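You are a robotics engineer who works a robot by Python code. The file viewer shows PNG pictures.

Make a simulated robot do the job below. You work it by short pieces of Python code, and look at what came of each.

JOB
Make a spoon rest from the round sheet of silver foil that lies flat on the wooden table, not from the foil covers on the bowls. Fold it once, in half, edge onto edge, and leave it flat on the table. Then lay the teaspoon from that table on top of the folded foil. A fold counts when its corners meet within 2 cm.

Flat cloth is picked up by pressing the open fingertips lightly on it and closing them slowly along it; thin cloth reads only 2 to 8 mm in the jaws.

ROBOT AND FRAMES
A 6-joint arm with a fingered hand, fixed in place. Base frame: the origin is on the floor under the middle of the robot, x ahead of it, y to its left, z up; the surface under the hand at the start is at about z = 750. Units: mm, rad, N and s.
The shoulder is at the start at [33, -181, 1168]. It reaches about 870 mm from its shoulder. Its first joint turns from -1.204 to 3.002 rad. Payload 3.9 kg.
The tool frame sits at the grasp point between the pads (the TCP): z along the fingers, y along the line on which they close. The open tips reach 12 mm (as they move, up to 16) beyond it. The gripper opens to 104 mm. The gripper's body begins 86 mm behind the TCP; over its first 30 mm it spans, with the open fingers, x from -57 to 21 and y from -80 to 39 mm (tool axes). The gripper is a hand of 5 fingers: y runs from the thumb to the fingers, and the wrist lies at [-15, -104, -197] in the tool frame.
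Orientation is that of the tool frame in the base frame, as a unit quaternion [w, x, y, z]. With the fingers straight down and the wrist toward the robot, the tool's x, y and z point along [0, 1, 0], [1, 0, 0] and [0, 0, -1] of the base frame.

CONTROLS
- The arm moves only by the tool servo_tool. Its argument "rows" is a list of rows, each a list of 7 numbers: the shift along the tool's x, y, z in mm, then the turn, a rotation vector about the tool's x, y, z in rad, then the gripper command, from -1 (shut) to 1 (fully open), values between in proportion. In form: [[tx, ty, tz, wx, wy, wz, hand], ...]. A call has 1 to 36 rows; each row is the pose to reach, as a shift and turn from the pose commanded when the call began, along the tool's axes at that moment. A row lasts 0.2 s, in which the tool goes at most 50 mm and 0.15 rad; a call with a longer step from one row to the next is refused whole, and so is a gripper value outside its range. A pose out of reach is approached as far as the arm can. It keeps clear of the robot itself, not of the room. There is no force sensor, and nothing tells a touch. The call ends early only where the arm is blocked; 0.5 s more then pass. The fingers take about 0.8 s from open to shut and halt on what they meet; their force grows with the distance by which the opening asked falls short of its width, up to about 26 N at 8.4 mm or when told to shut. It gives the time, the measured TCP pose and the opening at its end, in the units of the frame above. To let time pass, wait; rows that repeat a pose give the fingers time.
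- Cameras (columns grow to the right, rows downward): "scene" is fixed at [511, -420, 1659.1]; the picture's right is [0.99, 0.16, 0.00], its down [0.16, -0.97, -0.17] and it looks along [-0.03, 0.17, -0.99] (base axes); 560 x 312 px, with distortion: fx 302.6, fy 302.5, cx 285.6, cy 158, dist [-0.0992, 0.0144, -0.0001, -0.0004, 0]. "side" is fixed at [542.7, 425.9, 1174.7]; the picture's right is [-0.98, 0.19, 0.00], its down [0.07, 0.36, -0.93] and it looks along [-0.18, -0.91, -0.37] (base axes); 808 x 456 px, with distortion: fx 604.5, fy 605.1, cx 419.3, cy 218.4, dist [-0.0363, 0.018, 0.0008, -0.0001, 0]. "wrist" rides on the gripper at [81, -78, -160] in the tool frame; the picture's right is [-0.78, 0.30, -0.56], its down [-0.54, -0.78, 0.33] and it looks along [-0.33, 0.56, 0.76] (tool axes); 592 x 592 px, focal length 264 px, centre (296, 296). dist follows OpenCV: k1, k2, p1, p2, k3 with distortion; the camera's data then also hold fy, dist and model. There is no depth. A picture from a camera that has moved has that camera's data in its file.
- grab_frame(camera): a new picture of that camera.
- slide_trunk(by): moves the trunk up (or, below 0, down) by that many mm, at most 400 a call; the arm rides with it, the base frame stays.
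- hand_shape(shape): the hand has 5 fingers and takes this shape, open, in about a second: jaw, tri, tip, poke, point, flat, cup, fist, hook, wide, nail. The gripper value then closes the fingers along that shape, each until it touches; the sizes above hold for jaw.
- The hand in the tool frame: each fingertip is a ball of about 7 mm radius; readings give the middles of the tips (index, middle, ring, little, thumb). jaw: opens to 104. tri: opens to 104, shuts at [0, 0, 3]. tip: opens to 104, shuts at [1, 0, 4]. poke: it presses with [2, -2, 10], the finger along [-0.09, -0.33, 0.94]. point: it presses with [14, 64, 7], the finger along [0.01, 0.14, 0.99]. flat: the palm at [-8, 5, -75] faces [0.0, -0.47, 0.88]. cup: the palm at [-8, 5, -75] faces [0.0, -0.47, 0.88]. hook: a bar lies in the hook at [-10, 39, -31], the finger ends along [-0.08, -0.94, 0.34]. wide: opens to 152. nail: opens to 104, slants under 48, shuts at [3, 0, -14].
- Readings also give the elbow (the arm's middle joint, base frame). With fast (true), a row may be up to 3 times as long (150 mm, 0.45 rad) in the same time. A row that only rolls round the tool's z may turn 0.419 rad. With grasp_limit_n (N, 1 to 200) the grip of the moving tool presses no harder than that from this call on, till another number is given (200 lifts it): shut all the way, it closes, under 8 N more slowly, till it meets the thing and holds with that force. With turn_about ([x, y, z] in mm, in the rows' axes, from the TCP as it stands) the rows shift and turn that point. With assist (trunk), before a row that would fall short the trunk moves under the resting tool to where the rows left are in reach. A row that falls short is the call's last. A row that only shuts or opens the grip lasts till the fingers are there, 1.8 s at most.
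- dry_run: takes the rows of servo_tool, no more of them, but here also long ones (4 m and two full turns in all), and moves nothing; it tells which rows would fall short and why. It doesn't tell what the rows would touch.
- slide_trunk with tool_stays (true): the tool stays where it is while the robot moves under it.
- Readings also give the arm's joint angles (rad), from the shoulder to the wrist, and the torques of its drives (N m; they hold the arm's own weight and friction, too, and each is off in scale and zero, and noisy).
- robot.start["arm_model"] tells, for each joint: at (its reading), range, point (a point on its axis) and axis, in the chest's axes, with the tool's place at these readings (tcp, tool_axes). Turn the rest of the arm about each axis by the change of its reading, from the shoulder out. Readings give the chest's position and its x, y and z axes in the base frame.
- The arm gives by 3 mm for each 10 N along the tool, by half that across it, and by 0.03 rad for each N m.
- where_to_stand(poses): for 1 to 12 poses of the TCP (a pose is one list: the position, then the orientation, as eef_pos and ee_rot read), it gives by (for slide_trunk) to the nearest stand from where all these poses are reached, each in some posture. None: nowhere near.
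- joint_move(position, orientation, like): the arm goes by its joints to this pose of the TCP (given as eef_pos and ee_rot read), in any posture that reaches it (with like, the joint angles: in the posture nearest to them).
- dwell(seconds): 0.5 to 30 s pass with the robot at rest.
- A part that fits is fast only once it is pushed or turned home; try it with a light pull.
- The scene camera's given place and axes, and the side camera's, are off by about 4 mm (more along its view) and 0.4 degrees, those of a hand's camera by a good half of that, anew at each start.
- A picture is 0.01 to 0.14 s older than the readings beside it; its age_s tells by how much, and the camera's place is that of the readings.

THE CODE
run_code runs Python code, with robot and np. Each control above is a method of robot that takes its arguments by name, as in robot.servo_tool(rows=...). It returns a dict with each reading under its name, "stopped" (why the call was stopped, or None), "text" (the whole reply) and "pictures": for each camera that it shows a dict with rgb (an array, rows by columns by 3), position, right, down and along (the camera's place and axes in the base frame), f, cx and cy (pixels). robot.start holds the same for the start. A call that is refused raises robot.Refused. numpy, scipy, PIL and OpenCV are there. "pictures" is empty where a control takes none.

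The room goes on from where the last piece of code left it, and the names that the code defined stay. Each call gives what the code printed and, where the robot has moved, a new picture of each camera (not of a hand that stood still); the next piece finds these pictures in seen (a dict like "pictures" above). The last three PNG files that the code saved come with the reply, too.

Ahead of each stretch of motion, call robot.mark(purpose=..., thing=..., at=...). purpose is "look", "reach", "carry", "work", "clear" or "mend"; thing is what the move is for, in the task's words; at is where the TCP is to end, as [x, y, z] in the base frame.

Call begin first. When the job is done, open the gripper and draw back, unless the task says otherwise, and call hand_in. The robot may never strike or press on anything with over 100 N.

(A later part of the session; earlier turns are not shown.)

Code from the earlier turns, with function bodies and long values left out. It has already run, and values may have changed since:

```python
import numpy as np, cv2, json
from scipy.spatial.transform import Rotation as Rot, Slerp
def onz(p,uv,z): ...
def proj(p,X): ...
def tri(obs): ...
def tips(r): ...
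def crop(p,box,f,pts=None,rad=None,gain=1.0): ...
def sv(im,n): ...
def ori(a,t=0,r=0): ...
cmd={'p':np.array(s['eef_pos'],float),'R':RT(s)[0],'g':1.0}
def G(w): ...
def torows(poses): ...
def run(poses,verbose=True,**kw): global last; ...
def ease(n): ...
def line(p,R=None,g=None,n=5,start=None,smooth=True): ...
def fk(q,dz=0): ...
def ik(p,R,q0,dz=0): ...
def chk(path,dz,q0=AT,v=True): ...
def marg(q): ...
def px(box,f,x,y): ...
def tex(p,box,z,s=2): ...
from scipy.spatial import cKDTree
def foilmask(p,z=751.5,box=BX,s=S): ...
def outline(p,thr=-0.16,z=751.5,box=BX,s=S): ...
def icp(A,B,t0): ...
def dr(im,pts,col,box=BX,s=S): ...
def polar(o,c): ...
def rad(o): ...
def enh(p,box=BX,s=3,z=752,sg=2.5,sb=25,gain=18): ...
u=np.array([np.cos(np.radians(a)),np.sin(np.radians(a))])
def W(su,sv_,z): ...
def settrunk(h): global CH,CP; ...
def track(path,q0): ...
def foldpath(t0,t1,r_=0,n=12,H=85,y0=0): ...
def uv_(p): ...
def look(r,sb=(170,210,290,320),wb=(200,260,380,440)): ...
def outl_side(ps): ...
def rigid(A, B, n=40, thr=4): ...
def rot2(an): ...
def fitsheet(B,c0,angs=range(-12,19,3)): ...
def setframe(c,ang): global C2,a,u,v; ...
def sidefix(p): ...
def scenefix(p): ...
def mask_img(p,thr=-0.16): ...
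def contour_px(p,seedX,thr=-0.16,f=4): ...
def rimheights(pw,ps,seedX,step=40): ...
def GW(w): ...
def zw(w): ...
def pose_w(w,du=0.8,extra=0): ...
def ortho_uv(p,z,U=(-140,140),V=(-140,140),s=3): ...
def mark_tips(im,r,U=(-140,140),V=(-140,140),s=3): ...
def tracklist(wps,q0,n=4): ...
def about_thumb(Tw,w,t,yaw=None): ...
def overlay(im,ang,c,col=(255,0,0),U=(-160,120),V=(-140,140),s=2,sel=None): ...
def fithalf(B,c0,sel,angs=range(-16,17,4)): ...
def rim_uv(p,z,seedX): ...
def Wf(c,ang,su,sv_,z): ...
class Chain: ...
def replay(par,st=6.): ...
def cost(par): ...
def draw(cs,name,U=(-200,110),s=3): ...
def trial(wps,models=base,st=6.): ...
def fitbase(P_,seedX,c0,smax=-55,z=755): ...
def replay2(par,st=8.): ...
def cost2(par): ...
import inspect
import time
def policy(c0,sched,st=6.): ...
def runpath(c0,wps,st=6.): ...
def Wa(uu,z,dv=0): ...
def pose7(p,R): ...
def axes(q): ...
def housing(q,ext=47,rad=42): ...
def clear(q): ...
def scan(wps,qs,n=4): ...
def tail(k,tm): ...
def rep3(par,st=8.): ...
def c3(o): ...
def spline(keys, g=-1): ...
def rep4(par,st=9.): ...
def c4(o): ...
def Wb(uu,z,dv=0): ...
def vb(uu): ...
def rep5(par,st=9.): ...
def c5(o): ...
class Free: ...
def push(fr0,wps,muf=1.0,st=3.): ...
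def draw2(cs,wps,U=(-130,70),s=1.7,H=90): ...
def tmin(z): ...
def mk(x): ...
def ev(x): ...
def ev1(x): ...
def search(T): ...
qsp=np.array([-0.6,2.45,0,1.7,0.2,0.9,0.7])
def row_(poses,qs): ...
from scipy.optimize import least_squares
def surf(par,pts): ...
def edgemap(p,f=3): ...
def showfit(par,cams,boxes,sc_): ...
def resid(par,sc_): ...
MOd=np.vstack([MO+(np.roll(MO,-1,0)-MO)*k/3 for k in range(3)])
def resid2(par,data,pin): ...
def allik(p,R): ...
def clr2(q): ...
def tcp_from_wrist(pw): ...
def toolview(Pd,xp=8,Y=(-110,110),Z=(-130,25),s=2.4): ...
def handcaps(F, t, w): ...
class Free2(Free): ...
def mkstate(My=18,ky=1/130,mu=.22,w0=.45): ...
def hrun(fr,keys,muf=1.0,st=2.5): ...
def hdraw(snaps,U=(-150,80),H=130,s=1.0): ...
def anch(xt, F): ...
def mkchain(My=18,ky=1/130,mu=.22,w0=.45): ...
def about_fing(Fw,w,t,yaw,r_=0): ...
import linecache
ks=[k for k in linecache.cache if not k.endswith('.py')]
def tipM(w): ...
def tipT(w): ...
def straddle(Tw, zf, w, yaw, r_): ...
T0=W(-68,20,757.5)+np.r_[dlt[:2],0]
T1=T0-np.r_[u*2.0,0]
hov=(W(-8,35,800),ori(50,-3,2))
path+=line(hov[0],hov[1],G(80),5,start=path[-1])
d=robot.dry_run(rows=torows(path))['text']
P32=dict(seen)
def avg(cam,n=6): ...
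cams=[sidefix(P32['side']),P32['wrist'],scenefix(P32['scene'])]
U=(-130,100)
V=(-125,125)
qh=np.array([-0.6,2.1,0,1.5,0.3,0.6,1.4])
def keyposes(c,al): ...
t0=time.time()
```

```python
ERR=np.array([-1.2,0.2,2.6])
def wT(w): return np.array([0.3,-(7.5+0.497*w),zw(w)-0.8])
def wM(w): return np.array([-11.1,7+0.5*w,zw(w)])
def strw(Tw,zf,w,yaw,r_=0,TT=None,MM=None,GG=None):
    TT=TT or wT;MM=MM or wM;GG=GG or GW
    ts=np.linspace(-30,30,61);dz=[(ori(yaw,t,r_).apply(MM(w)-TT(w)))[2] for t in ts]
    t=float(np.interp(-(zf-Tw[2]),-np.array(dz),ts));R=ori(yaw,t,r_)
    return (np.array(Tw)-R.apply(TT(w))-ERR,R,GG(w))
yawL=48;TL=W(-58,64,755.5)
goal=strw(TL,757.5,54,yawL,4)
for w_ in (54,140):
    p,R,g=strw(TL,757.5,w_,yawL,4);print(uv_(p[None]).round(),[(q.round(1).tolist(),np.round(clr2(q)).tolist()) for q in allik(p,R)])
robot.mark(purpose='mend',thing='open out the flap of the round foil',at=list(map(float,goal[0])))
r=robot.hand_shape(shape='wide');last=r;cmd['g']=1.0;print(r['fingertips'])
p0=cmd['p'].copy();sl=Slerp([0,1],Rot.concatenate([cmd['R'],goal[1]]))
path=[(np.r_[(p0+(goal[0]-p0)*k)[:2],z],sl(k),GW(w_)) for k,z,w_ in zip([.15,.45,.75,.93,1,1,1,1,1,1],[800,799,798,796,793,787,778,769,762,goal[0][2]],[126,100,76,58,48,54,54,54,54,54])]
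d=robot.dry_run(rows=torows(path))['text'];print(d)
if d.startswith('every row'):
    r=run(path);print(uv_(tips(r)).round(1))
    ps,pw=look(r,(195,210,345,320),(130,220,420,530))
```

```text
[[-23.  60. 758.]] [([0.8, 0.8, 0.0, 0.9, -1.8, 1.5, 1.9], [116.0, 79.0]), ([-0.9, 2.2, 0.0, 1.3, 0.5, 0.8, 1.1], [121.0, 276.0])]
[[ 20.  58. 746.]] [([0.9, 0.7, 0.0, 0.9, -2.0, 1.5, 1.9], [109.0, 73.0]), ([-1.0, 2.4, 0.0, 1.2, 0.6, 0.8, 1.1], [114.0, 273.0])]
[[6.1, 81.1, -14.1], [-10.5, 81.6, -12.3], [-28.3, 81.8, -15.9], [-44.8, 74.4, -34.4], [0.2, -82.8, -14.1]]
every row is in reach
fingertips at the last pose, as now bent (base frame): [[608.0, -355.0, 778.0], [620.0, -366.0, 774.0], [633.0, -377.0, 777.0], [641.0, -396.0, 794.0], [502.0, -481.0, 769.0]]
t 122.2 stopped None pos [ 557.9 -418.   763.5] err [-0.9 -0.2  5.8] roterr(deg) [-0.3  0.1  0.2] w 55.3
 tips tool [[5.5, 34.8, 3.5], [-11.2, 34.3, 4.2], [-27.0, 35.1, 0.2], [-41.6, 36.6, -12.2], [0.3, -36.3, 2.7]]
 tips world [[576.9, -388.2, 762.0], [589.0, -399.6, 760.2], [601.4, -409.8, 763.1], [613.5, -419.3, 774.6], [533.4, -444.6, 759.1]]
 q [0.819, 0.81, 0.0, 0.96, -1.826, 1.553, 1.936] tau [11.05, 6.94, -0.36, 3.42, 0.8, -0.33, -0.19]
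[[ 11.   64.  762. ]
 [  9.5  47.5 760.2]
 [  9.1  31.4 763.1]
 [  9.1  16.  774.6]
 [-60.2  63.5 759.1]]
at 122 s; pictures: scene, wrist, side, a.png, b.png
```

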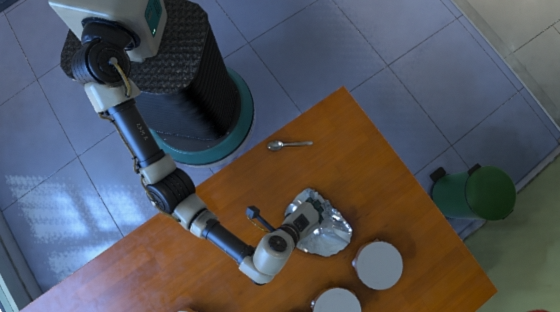

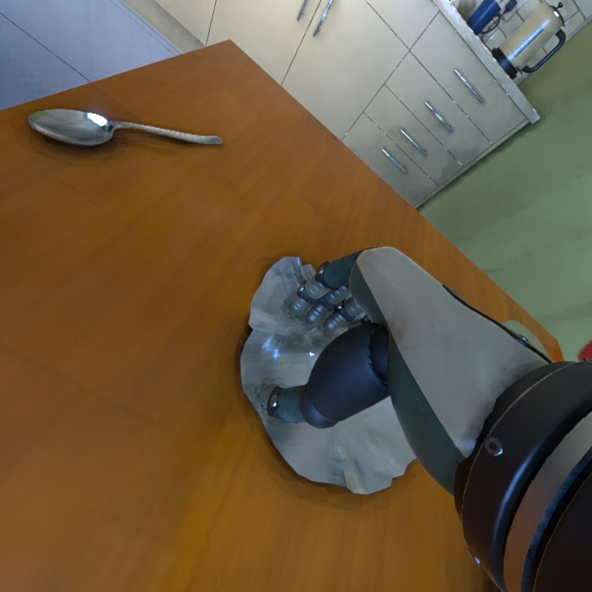

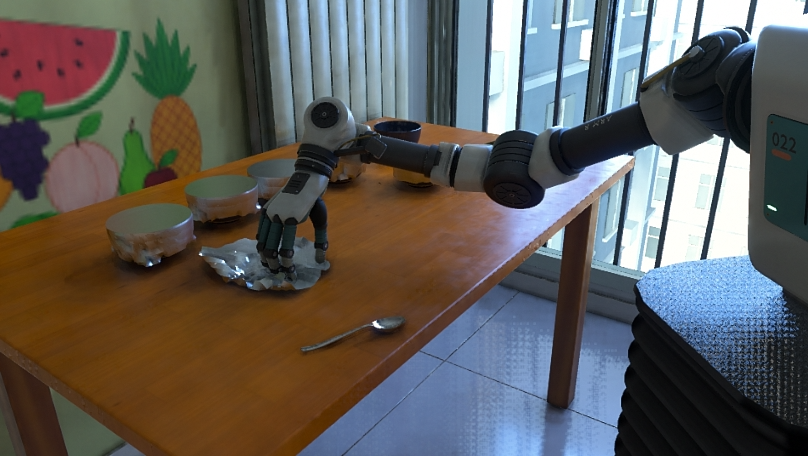

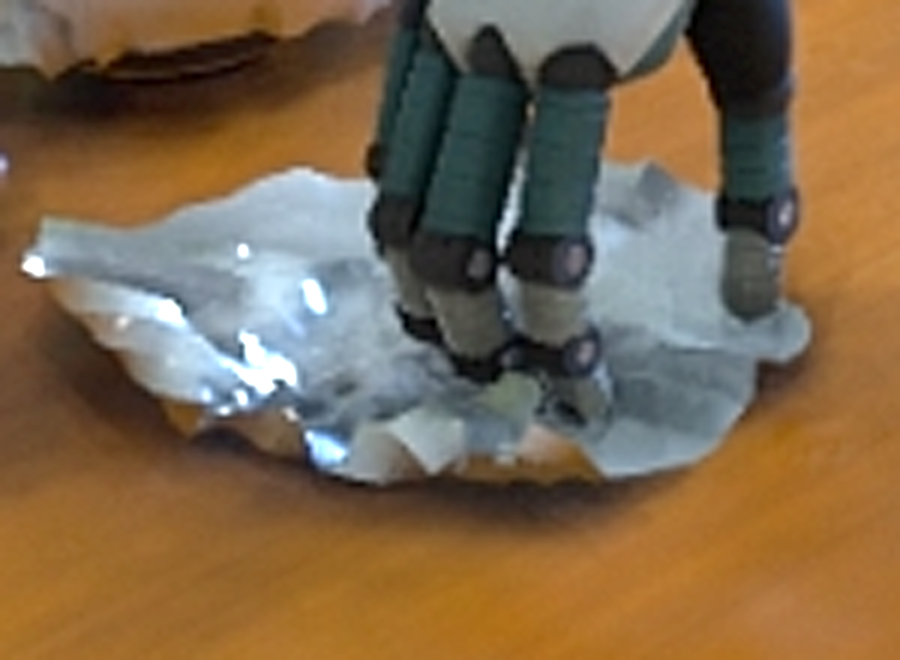

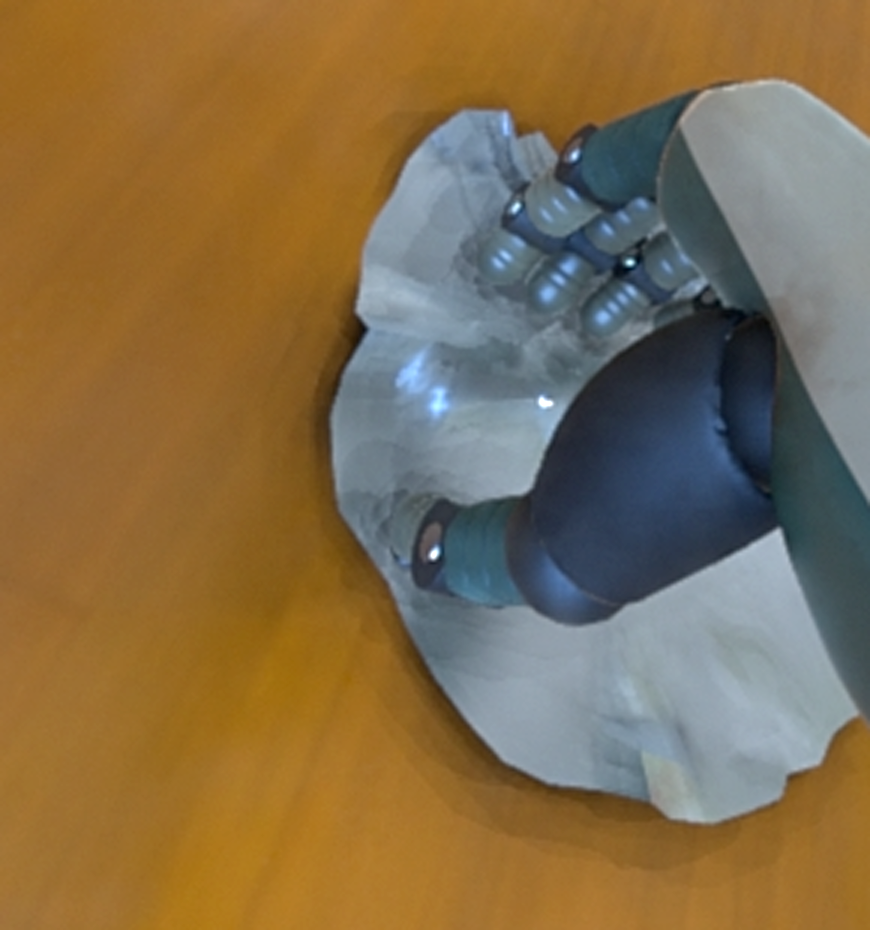

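```python
ws=np.linspace(54,138,13)[1:]
path=[strw(TL+np.r_[u*2*i/11,0],757.5+.8*i/11,w_,yawL,4) for i,w_ in enumerate(ws)]
d=robot.dry_run(rows=torows(path))['text'];print(d)
if d.startswith('every row'):
    robot.mark(purpose='mend',thing='open out the flap of the round foil',at=list(map(float,path[-1][0])))
    r=run(path);print(uv_(tips(r)).round(1))
    ps,pw=look(r,(185,210,345,320),(150,200,440,540))
```

```text
every row is in reach
fingertips at the last pose, as now bent (base frame): [[604.0, -355.0, 746.0], [617.0, -367.0, 744.0], [630.0, -377.0, 747.0], [643.0, -386.0, 758.0], [561.0, -411.0, 744.0]]
t 125.4 stopped None pos [ 585.8 -384.8  751.2] err [-1.9 -0.5  4.3] roterr(deg) [0.2 0.1 0.2] w 138.3
 tips tool [[5.8, 70.8, -5.7], [-11.1, 71.7, -4.8], [-27.3, 70.5, -5.6], [-42.8, 67.2, -27.0], [-0.3, -74.4, -7.9]]
 tips world [[628.8, -328.6, 759.4], [642.0, -339.1, 757.3], [653.3, -350.8, 756.9], [663.4, -365.0, 777.0], [536.7, -441.0, 756.8]]
 q [0.89, 0.703, 0.0, 0.92, -1.957, 1.545, 1.958] tau [12.6, 5.85, -0.34, 4.31, 1.04, -0.27, -0.19]
[[ 90.   59.8 759.4]
 [ 89.8  42.9 757.3]
 [ 87.6  26.8 756.9]
 [ 82.5  10.1 777. ]
 [-55.3  63.1 756.8]]
at 126 s; pictures: scene, wrist, side, a.png, b.png
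```

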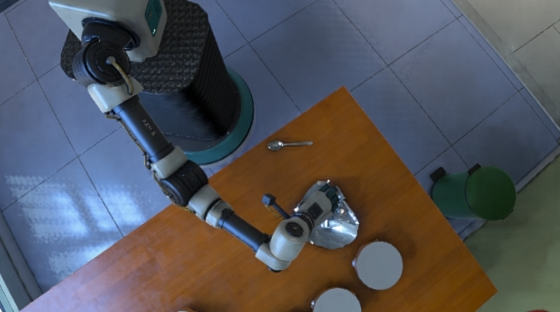

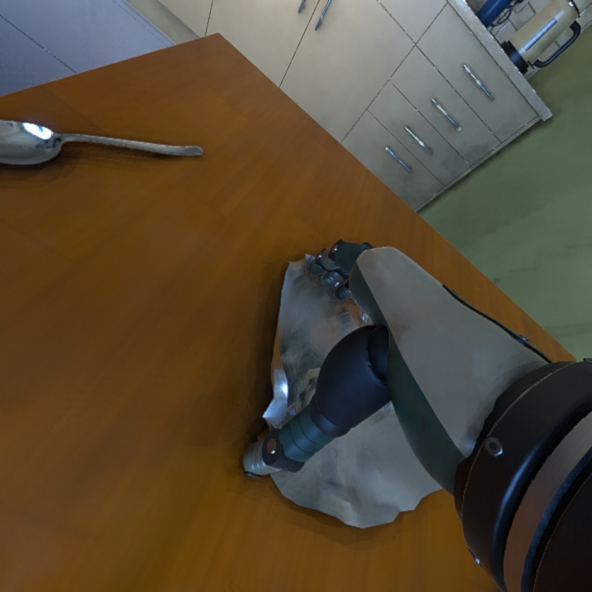

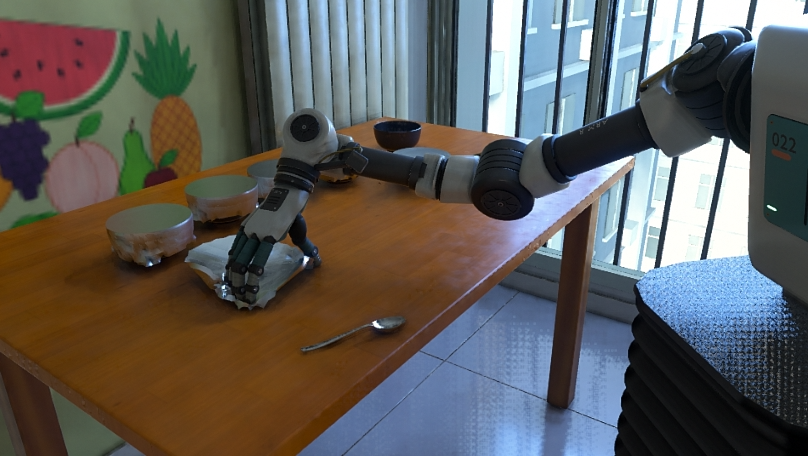

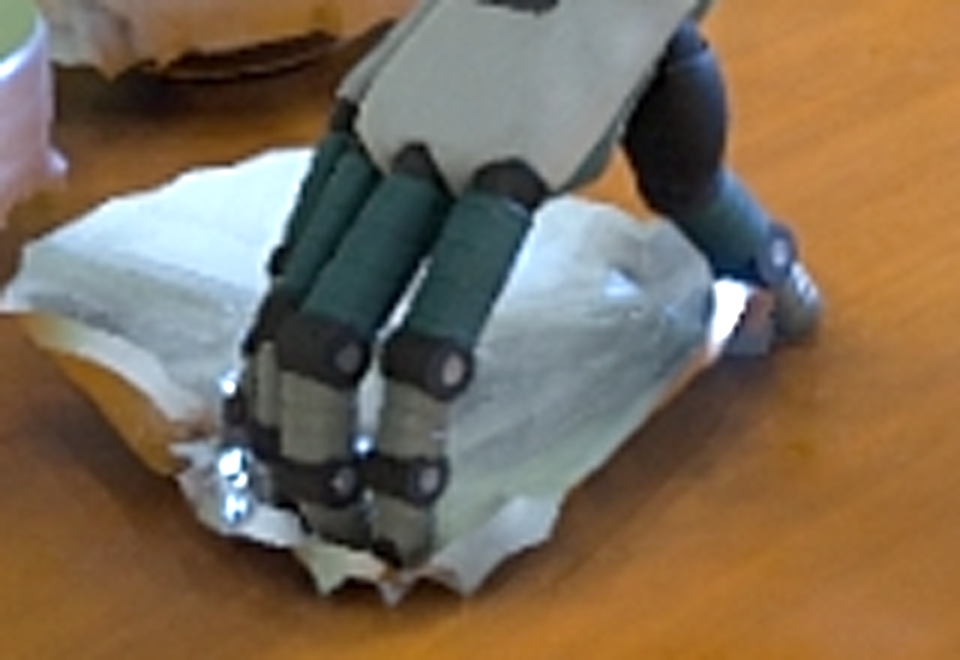

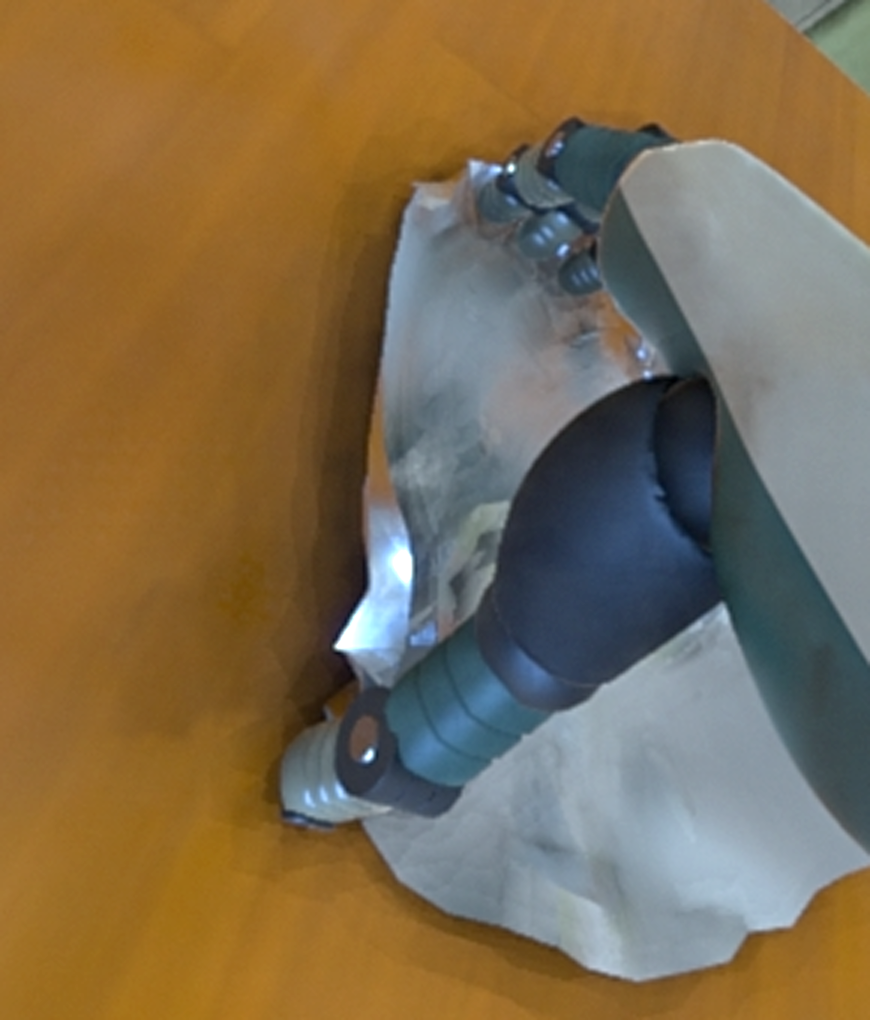

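```python
P33=dict(seen);P33['wrist']=avg('wrist',3);P33['side']=avg('side',3);cams=[sidefix(P33['side']),P33['wrist'],scenefix(P33['scene'])]
U=(-100,130);V=(-135,115)
sv(np.hstack([mark_tips(ortho_uv(cams[1],762,U,V,2.6),last,U,V,2.6) if False else ortho_uv(cams[1],762,U,V,2.6),ortho_uv(cams[2],765,U,V,2.6)]),'c')
sv(crop(P33['side'],(180,228,330,318),8,None,7,1.7),'b')
sv(crop(P33['wrist'],(265,235,385,345),8,tips(last),7,1.6),'a')
```

```text
at 126 s; pictures: c.png, b.png, a.png
```

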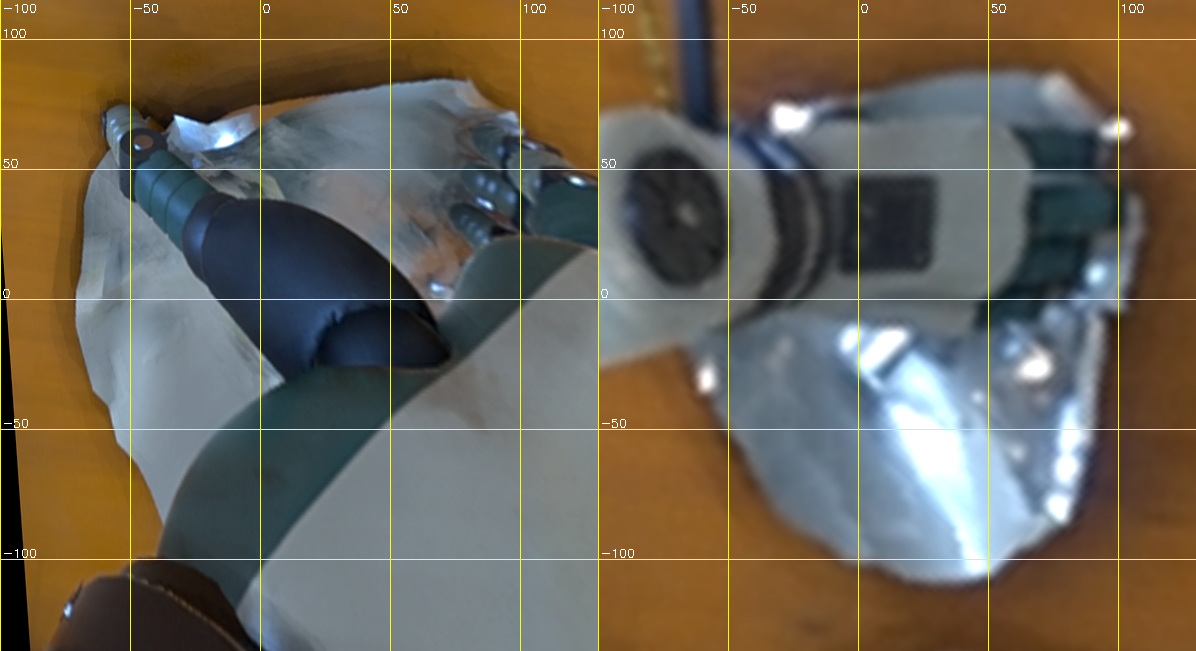

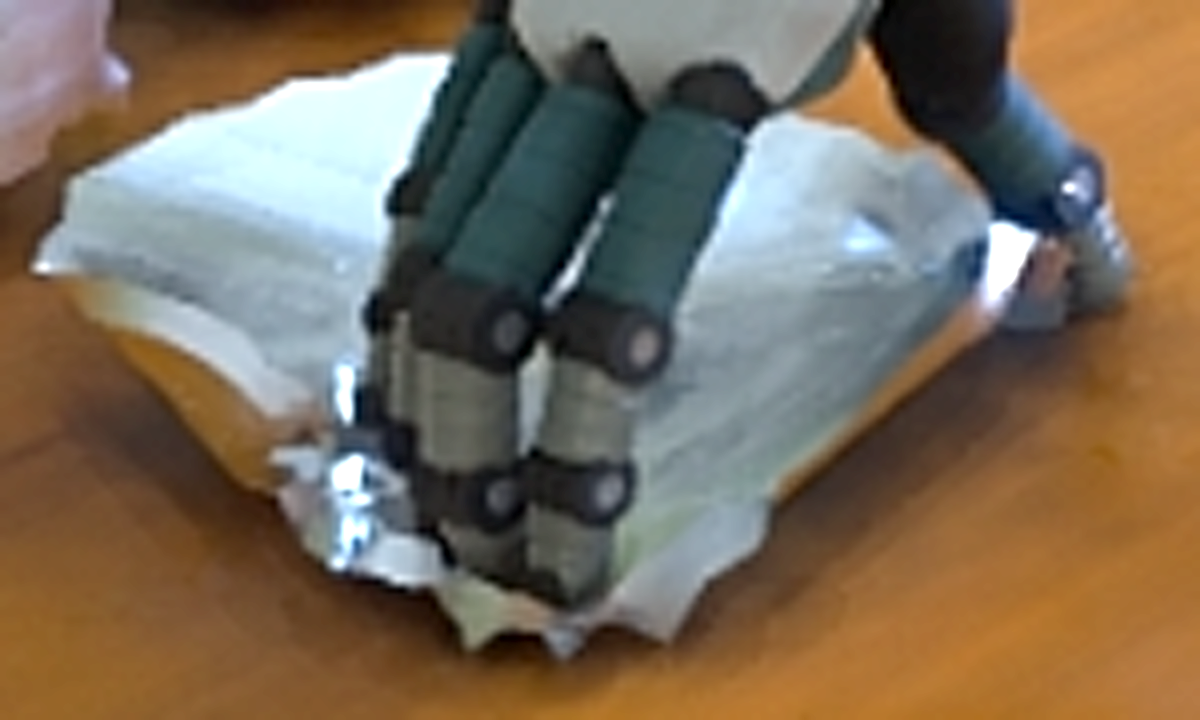

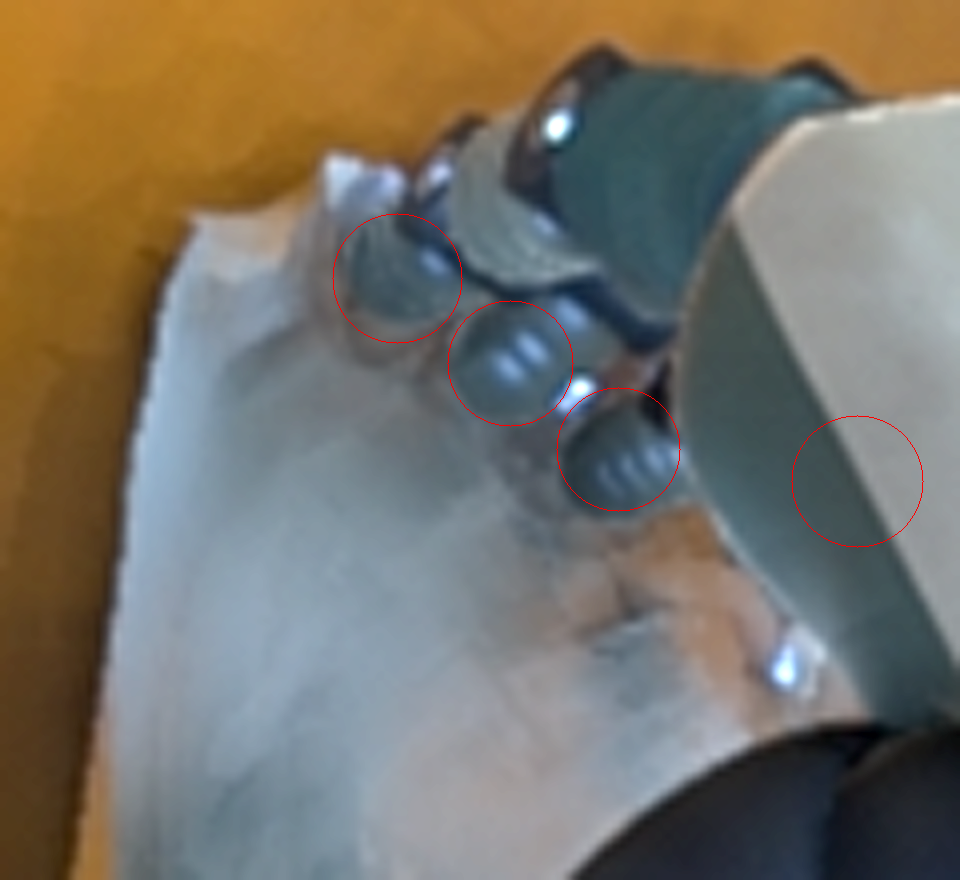

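```python
p0=cmd['p'].copy();goal=(W(-105,10,835),ori(45,-5,0));sl=Slerp([0,1],Rot.concatenate([cmd['R'],goal[1]]))
path=[(np.r_[(p0+(goal[0]-p0)*k)[:2],z],sl(k),GW(w_)) for k,z,w_ in zip([.02,.04,.08,.2,.42,.68,.9,1],[754,770,792,812,825,832,835,835],[136,130,118,100,80,62,50,45])]
print([[np.round(clr2(q)).tolist() for q in allik(p,R)] for p,R,g in path[::2]])
d=robot.dry_run(rows=torows(path))['text'];print(d)
if d.startswith('every row'):
    robot.mark(purpose='look',thing='round sheet of foil',at=list(map(float,goal[0])))
    r=run(path)
    P34=dict(seen);P34['wrist']=avg('wrist',3);P34['side']=avg('side',3);P34['scene']=avg('scene',3);cams=[sidefix(P34['side']),P34['wrist'],scenefix(P34['scene'])]
    U=(-100,130);V=(-135,115)
    sv(np.hstack([ortho_uv(cams[1],762,U,V,2.6),ortho_uv(cams[2],765,U,V,2.6)]),'c')
    sv(crop(P34['side'],(180,228,330,318),8,None,7,1.7),'b')
```

```text
[[[117.0, 76.0], [121.0, 278.0]], [[155.0, 89.0], [156.0, 302.0]], [[186.0, 111.0], [185.0, 314.0]], [[190.0, 132.0], [191.0, 306.0]]]
every row is in reach
fingertips at the last pose, as now bent (base frame): [[592.0, -460.0, 847.0], [604.0, -472.0, 845.0], [613.0, -486.0, 846.0], [619.0, -502.0, 864.0], [495.0, -564.0, 836.0]]
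t 128.4 stopped None pos [ 546.9 -514.4  835.9] err [-1.1 -1.5  0.9] roterr(deg) [0.  0.2 0. ] w 50.6
 tips tool [[5.3, 31.0, 3.2], [-11.2, 31.5, 3.9], [-26.1, 31.0, 0.1], [-41.5, 32.1, -12.2], [0.4, -36.0, 2.6]]
 tips world [[565.2, -488.6, 835.4], [577.2, -499.9, 834.7], [587.2, -511.0, 838.4], [598.2, -521.9, 850.7], [521.4, -539.3, 830.2]]
 q [0.991, 0.955, 0.0, 0.763, -1.794, 1.627, 1.805] tau [12.75, 9.98, -0.37, 6.1, 1.6, -0.24, -0.05]
at 128 s; pictures: scene, wrist, side, c.png, b.png
```

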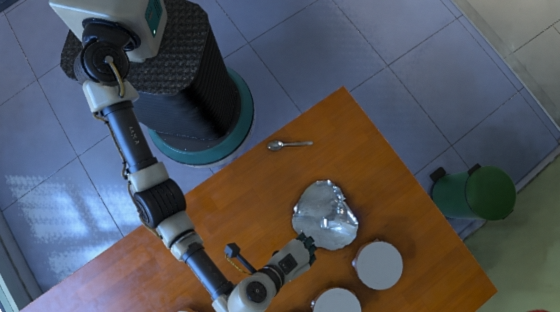

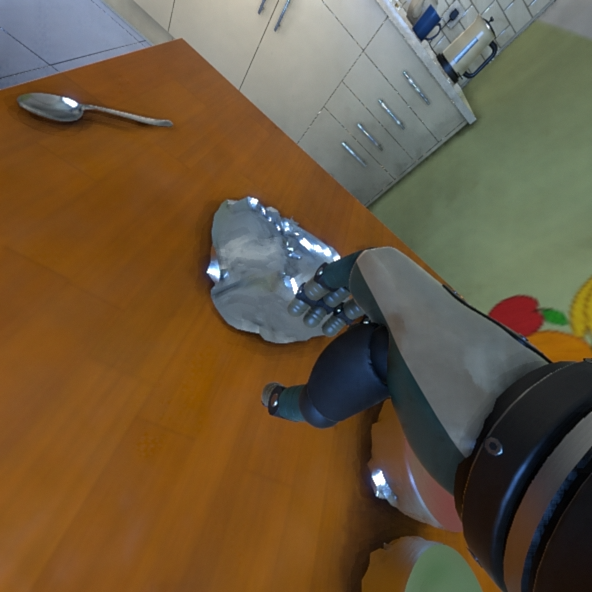

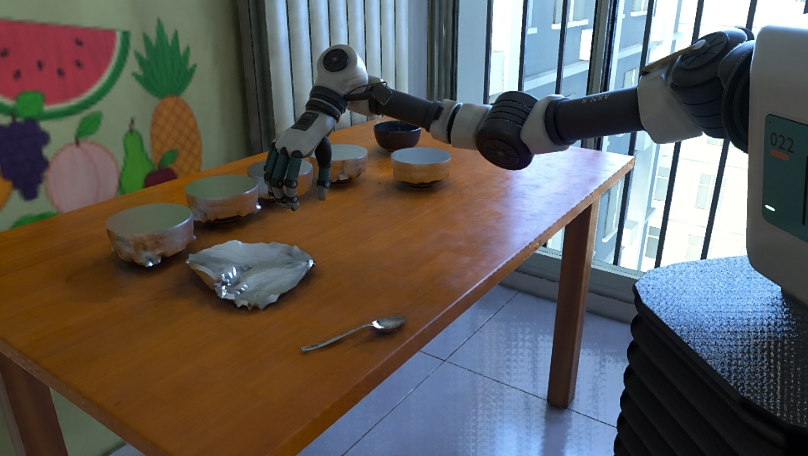

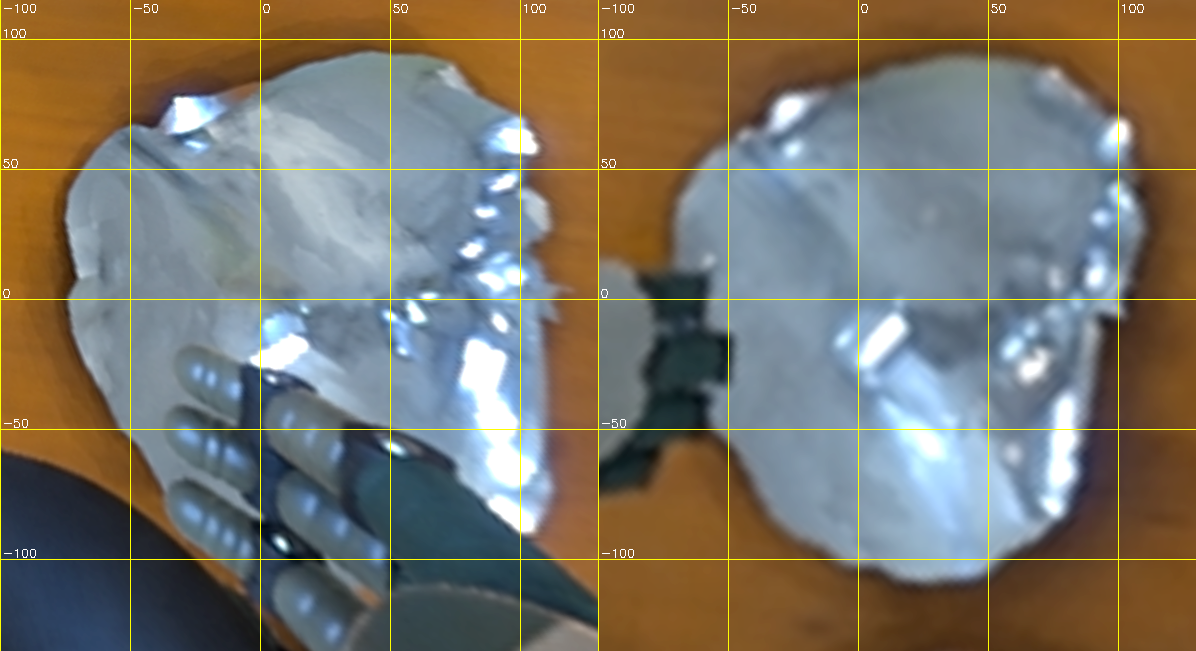

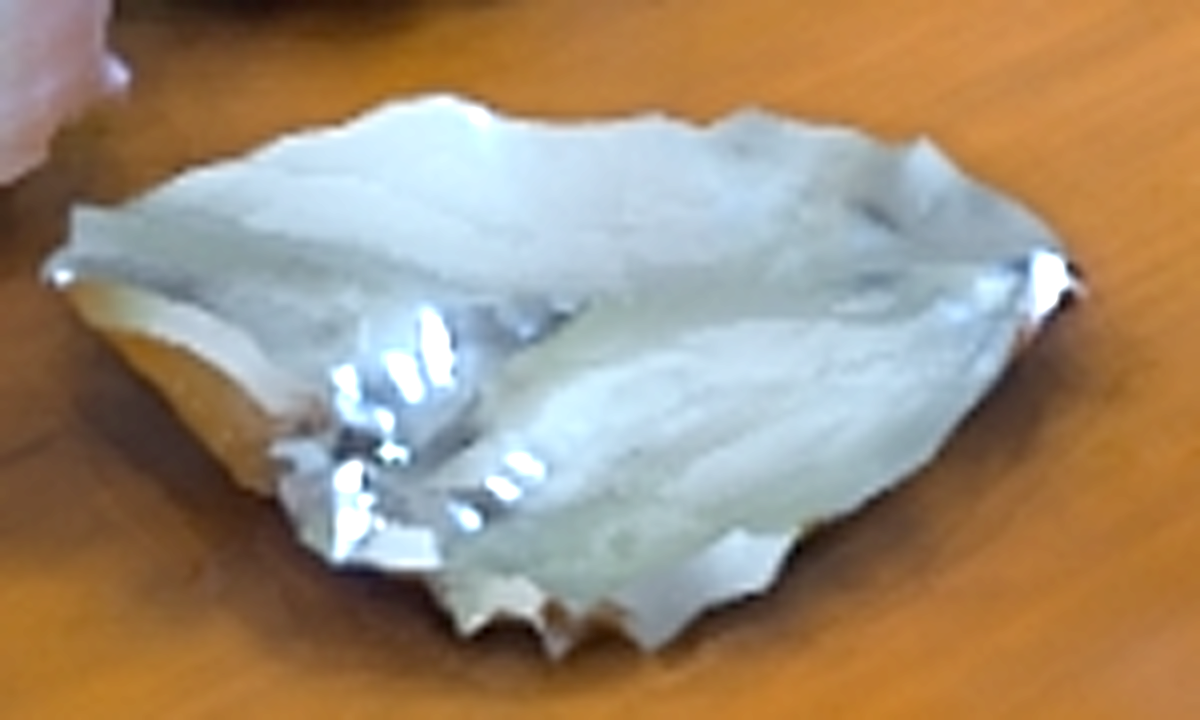

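```python
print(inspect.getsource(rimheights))
sv(crop(P34['wrist'],(195,188,355,350),7,None,7,1.5),'a')
sv(crop(P34['scene'],(285,172,365,255),12,None,7,1.2),'b')
cs_=contour_px(cams[2],W(20,0,765)[None]);cd=contour_px(cams[0],W(20,0,760)[None]);cw=contour_px(cams[1],W(20,30,760)[None])
Td,Tw_=cKDTree(cd),cKDTree(cw)
ms_=lambda c,p:cv2.fillPoly(np.zeros((p['rgb'].shape[0]*4,p['rgb'].shape[1]*4),np.uint8),[((c+.5)*4).astype(np.int32)],1)
Md,Mw=ms_(cd,cams[0]),ms_(cw,cams[1])
zs=np.arange(751,800,.5);rowsz=[]
for px_ in cs_[::len(cs_)//36]:
    X=np.array([onz(cams[2],px_[None],z)[0] for z in zs]);o=[]
    for p,M_ in ((cams[0],Md),(cams[1],Mw)):
        q=((proj(p,X)+.5)*4).astype(int);ins=M_[q[:,1],q[:,0]]>0;o.append((zs[ins].min(),zs[ins].max()) if ins.any() else None)
    print(uv_(X[30:31])[0,:2].round(),o)
```

```text
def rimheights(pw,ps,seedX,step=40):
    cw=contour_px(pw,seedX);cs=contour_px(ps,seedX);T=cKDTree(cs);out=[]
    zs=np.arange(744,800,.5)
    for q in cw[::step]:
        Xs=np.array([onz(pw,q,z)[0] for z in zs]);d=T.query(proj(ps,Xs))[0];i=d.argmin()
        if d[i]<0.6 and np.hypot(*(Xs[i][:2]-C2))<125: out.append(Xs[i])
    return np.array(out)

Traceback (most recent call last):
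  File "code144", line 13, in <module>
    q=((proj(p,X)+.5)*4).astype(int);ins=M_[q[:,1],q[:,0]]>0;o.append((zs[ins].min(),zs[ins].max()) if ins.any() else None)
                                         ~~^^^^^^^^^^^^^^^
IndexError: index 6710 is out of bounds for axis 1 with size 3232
at 128 s; pictures: a.png, b.png
```

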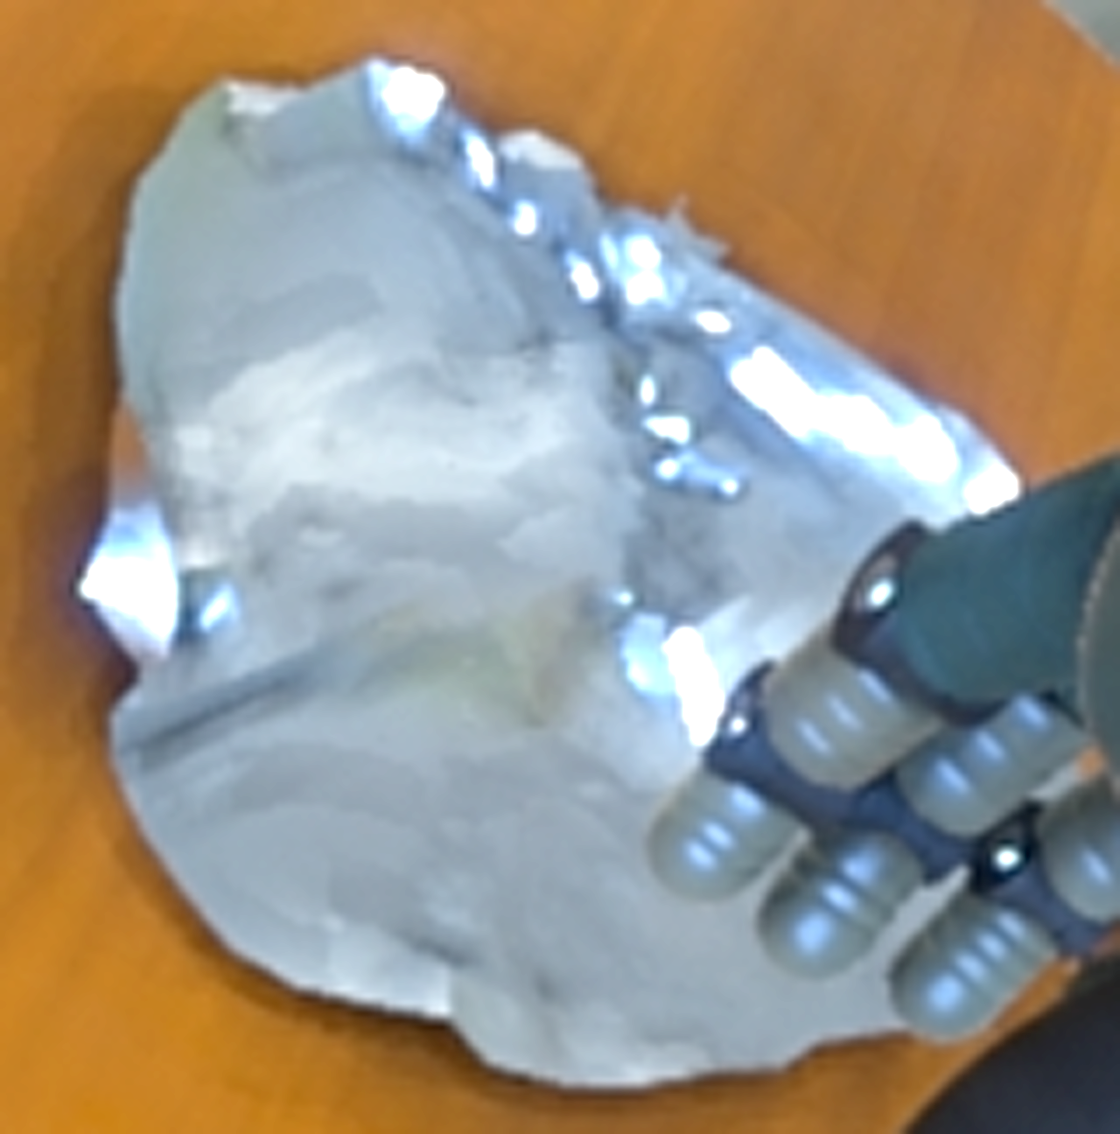

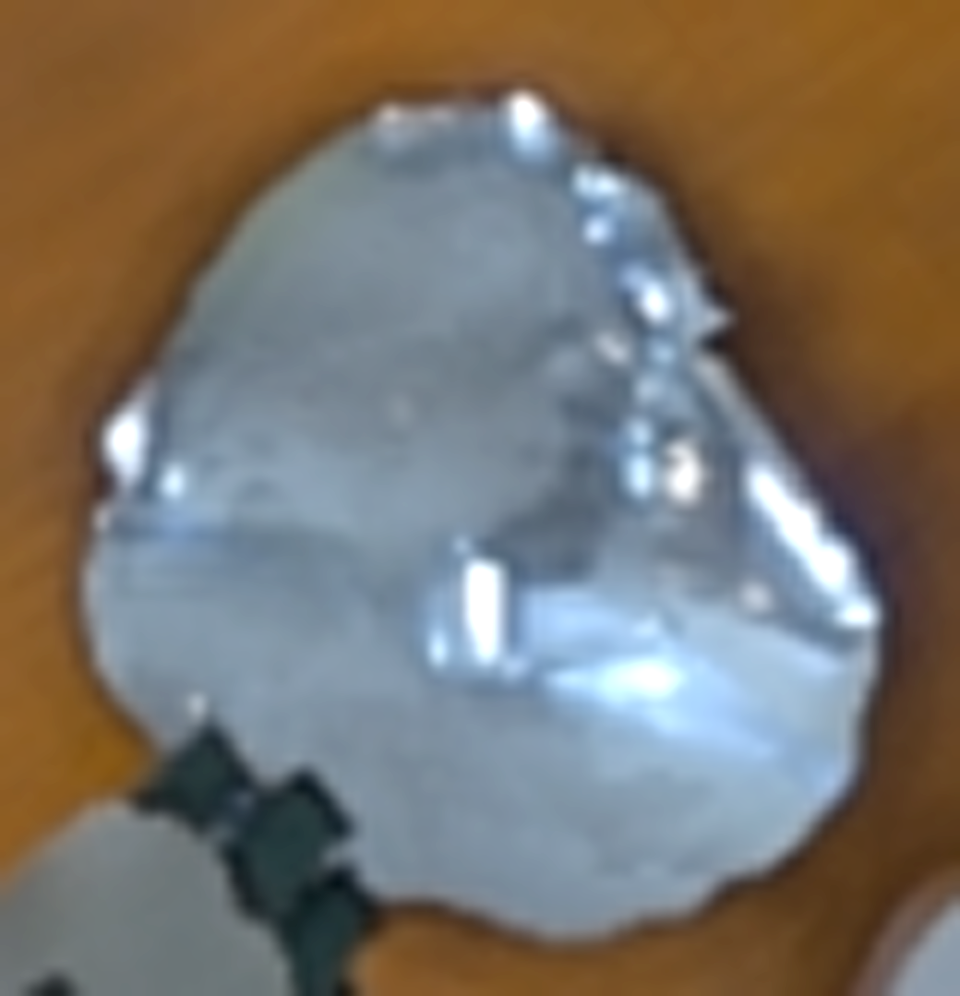

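```python
cv_=lambda pt,o,s:np.array(pt,float)/s+o-.5
Ws=lambda pt:cv_(pt,[195,188],7);Sd=lambda pt:cv_(pt,[180,228],8);Sc=lambda pt:cv_(pt,[285,172],12)
for nm,w_,s_,c_ in [('F1',(80,588),(1082,292),(103,440)),('F2',(1020,487),(45,270),(878,615)),('F3',(725,250),(272,450),(730,318)),('F4',(375,60),(650,650),(525,92)),('F5',(225,80),(795,530),(385,108)),('F6',(450,990),(920,138),(195,705)),('centre',(690,680),(520,320),(485,610))]:
    X,e=tri([(cams[1],Ws(w_)),(cams[0],Sd(s_)),(cams[2],Sc(c_))]);print(nm,uv_(X[None])[0].round(),e)
wp_=np.array([(225,80),(135,180),(117,300),(125,410),(80,588),(137,670),(112,740),(160,840),(220,940),(300,990),(450,1020),(500,1070),(620,1088),(780,1070),(890,1030),(1100,900),(1100,600),(1020,487),(960,410),(725,250),(680,205),(600,205),(580,155),(520,132),(375,60),(310,90)])
Mw=ms_(Ws(wp_),cams[1]);Md=ms_(contour_px(cams[0],W(20,0,760)[None]),cams[0])
for pt in [(385,110),(300,165),(230,250),(165,370),(100,525),(88,590),(105,680),(150,735),(400,900),(500,925),(580,935),(700,905),(790,845),(850,770),(870,680),(872,610),(830,530),(770,440),(715,360),(690,265),(650,195),(590,165),(525,98),(460,110)]:
    px_=Sc(pt);X=np.array([onz(cams[2],px_[None],z)[0] for z in zs]);o=[]
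    for p,M_ in ((cams[0],Md),(cams[1],Mw)):
        q=((proj(p,X)+.5)*4).astype(int);ins=M_[q[:,1],q[:,0]]>0;o.append((float(zs[ins].min()),float(zs[ins].max())) if ins.any() else None)
    print(uv_(X[30:31])[0,:2].round(),o)
```

```text
F1 [-31.  77. 763.] [1.6, 1.4, 0.6]
F2 [ 78. -77. 781.] [3.3, 0.6, 3.1]
F3 [100.  -4. 772.] [0.8, 1.7, 2.2]
F4 [102.  72. 757.] [4.2, 9.1, 5.2]
F5 [ 73.  90. 766.] [2.2, 1.8, 2.9]
F6 [-63.  13. 767.] [5.3, 2.0, 5.9]
centre [ 13. -21. 756.] [1.6, 3.6, 4.7]
[75. 89.] [(756.5, 799.5), (751.0, 762.0)]
[50. 93.] [(764.0, 799.5), (751.0, 774.5)]
[23. 90.] [(763.0, 799.5), (753.0, 799.5)]
[-8. 79.] [(756.5, 792.0), (751.0, 799.5)]
[-45.  62.] [(752.5, 762.0), (751.0, 799.5)]
[-58.  53.] [(751.0, 754.5), (752.5, 799.5)]
[-70.  35.] [(751.0, 755.0), (753.5, 799.5)]
[-71.  18.] [(751.0, 759.5), (759.5, 799.5)]
[-53. -52.] [(751.0, 765.0), (768.0, 799.5)]
[-40. -73.] [(751.0, 765.5), None]
[-28. -88.] [(751.0, 772.0), None]
[  -2. -102.] [(751.0, 770.0), (751.0, 781.5)]
[  24. -107.] [(751.0, 770.0), (751.0, 774.0)]
[  47. -105.] [(758.0, 777.0), (751.0, 776.5)]
[ 66. -93.] [(769.0, 777.5), (751.0, 783.5)]
[ 78. -81.] [(777.0, 785.5), (751.0, 781.0)]
[ 84. -60.] [(777.5, 799.5), (751.0, 785.0)]
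[ 88. -34.] [(778.0, 799.5), (751.0, 782.5)]
[ 92. -11.] [(765.0, 799.5), (751.0, 779.5)]
[104.  10.] [(758.0, 799.5), (751.0, 771.0)]
[109.  29.] [(757.5, 799.5), (751.0, 764.5)]
[103.  44.] [(751.5, 799.5), (751.0, 764.5)]
[103.  67.] [(755.0, 799.5), (751.0, 760.5)]
[89. 76.] [(751.0, 799.5), (751.0, 760.5)]
at 128 s; pictures: none, as the robot has not moved
```

```python
rimS=[(385,110,762),(300,165,769),(230,250,766),(165,370,765),(103,440,763),(100,525,756),(88,590,754),(105,680,755),(150,735,759),(400,900,766),(500,925,769),(580,935,770),(700,905,770),(790,845,774),(850,770,777),(870,680,778),(872,610,781),(830,530,782),(770,440,781),(715,360,776),(730,318,772),(690,265,768),(650,195,762),(590,165,760),(525,98,758),(460,110,758)]
RX=uv_(np.array([onz(cams[2],Sc(p_[:2])[None],p_[2])[0] for p_ in rimS]))
extra=uv_(np.array([onz(cams[1],Ws(p_[:2])[None],p_[2])[0] for p_ in [(450,1020,762),(500,1070,763),(620,1088,765),(780,1070,766),(890,1030,766)]]))
front=np.vstack([RX[5:15,:2],extra[:,:2]])
outs=[]
for an in range(-30,40,3):
    o=least_squares(lambda x:cKDTree(MOd@rot2(an).T*.985+x).query(front)[0],[30,-10]);outs.append((round(o.cost),an,o.x.round()))
print(sorted(outs,key=lambda x:x[0])[:6])
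U=(-100,160);V=(-135,125);ims=[]
for c_,an,x in sorted(outs,key=lambda x:x[0])[:2]:
    im=ortho_uv(cams[2],765,U,V,2.3);overlay(im,an,x,U=U,V=V,s=2.3)
    for p_ in np.vstack([RX,extra]): cv2.circle(im,(int((p_[0]-U[0])*2.3),int((V[1]-p_[1])*2.3)),3,(0,255,0),-1)
    ims.append(im)
sv(np.hstack(ims),'a')
```

```text
[(28, 12, array([31.,  1.])), (30, 9, array([31.,  2.])), (33, 6, array([31.,  1.])), (33, 15, array([31.,  1.])), (41, 3, array([32.,  0.])), (49, 18, array([31.,  0.]))]
at 128 s; pictures: a.png
```

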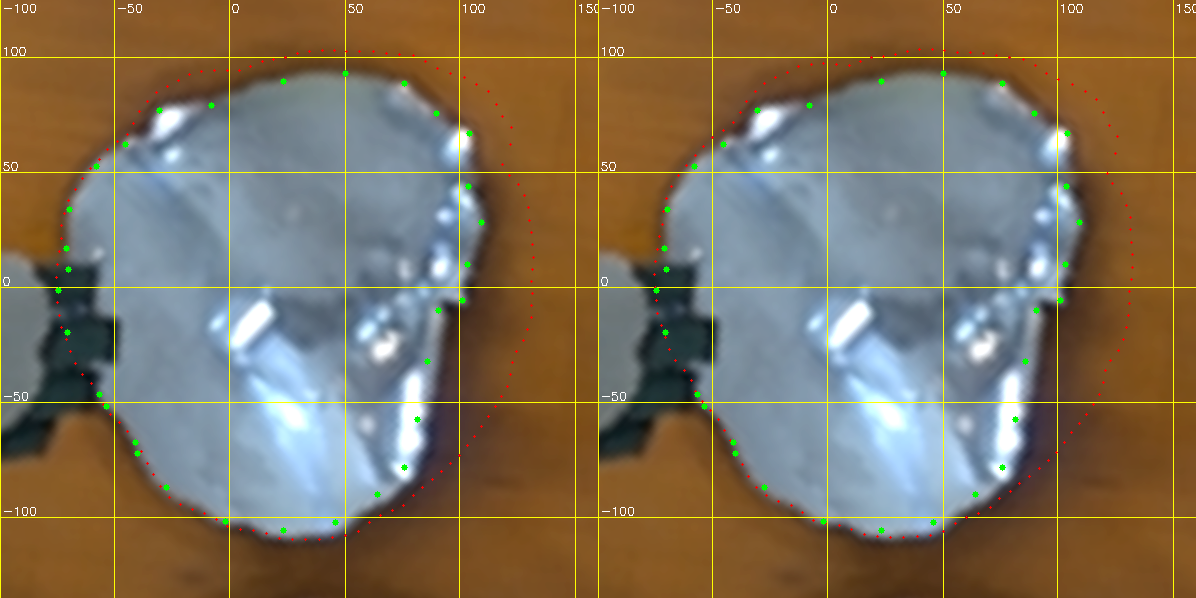

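```python
cOld=W(31,1,0)[:2];aOld=44.;cNew=np.array([595.,-405.]);aNew=30.
def Fp(c,al,x,y,z): return np.r_[np.array(c)+rot2(al)@[x,y],z]
def jT(w): return np.array([0.2,-(7.5+0.5*w),2.7])
def jM(w): return np.array([-11.2,7+0.5*w,4.0])
def st(c,al,x,y,zt,zf,w,r_=6,dy=0): return strw(Fp(c,al,x,y,zt),zf,w,al+dy,r_,jT,jM,GW)
def interp_poses(keys,n_list):
    out=[]
    for a_,b_,n in zip(keys[:-1],keys[1:],n_list): out+=line(b_[0],b_[1],b_[2],n,start=a_,smooth=False)
    return out
def chkpath(path):
    P_=[(cmd['p'],cmd['R'],cmd['g'])]+path
    dm=max(np.linalg.norm(b[0]-a_[0]) for a_,b in zip(P_[:-1],P_[1:]));am_=max(np.linalg.norm((b[1]*a_[1].inv()).as_rotvec()) for a_,b in zip(P_[:-1],P_[1:]))
    cl=[min([min(clr2(q)) for q in allik(p,R)] or [-99]) for p,R,g in path[::3]+path[-1:]]
    d=robot.dry_run(rows=torows(path))['text'].split('\n')[0];print(len(path),'step',round(dm),round(am_,3),'clear',np.round(cl).tolist(),d)
    return d.startswith('every row') and dm<50 and am_<.15
g0=st(cOld,aOld,-15,56,756.5,757.5,27)
p0=cmd['p'].copy();sl=Slerp([0,1],Rot.concatenate([cmd['R'],g0[1]]))
path=[(np.r_[(p0+(g0[0]-p0)*k)[:2],z],sl(k),GW(w_)) for k,z,w_ in zip([.08,.3,.58,.82,.96,1,1,1,1],[834,829,821,810,798,785,772,763,g0[0][2]],[38,30,22,22,27,27,27,27,27])]
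for k in ease(5): path.append(st(cOld+(cNew-cOld)*k,aOld+(aNew-aOld)*k,-15,56,756.5,757.5,27))
path.append(st(cNew,aNew,-15,56,756,760.3,27))
for w_ in np.linspace(27,102,10)[1:]: path.append(st(cNew,aNew,-15,56,756,760.3,w_))
if chkpath(path):
    robot.mark(purpose='mend',thing='smooth out the back rim of the round foil',at=list(map(float,path[-1][0])))
    setframe(cNew,aNew)
    r=run(path);print(uv_(tips(r)).round(1))
    ps,pw=look(r,(205,215,355,325),(150,200,440,540))
```

```text
24 step 44 0.08 clear [132.0, 95.0, 78.0, 69.0, 51.0, 49.0, 48.0, 48.0, 49.0] every row is in reach
t 133.7 stopped None pos [ 604.5 -336.   761.9] err [-1.4 -0.5  2.4] roterr(deg) [-0.1  0.3  0.1] w 102.7
 tips tool [[5.8, 55.0, 4.4], [-9.6, 57.9, 4.9], [-27.5, 57.8, -0.3], [-43.0, 54.4, -18.0], [-1.5, -63.2, -0.2]]
 tips world [[649.0, -302.9, 761.0], [659.3, -314.6, 759.0], [668.3, -330.6, 762.3], [673.3, -347.7, 778.1], [550.7, -369.0, 758.7]]
 q [0.787, 0.672, 0.0, 1.189, -2.033, 1.386, 2.429] tau [15.27, 7.44, -0.38, 6.04, 1.58, -0.6, -0.13]
[[ 97.8  61.4 761. ]
 [100.9  46.1 759. ]
 [100.7  27.8 762.3]
 [ 96.5  10.5 778.1]
 [-20.4  53.3 758.7]]
at 134 s; pictures: scene, wrist, side, a.png, b.png
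```

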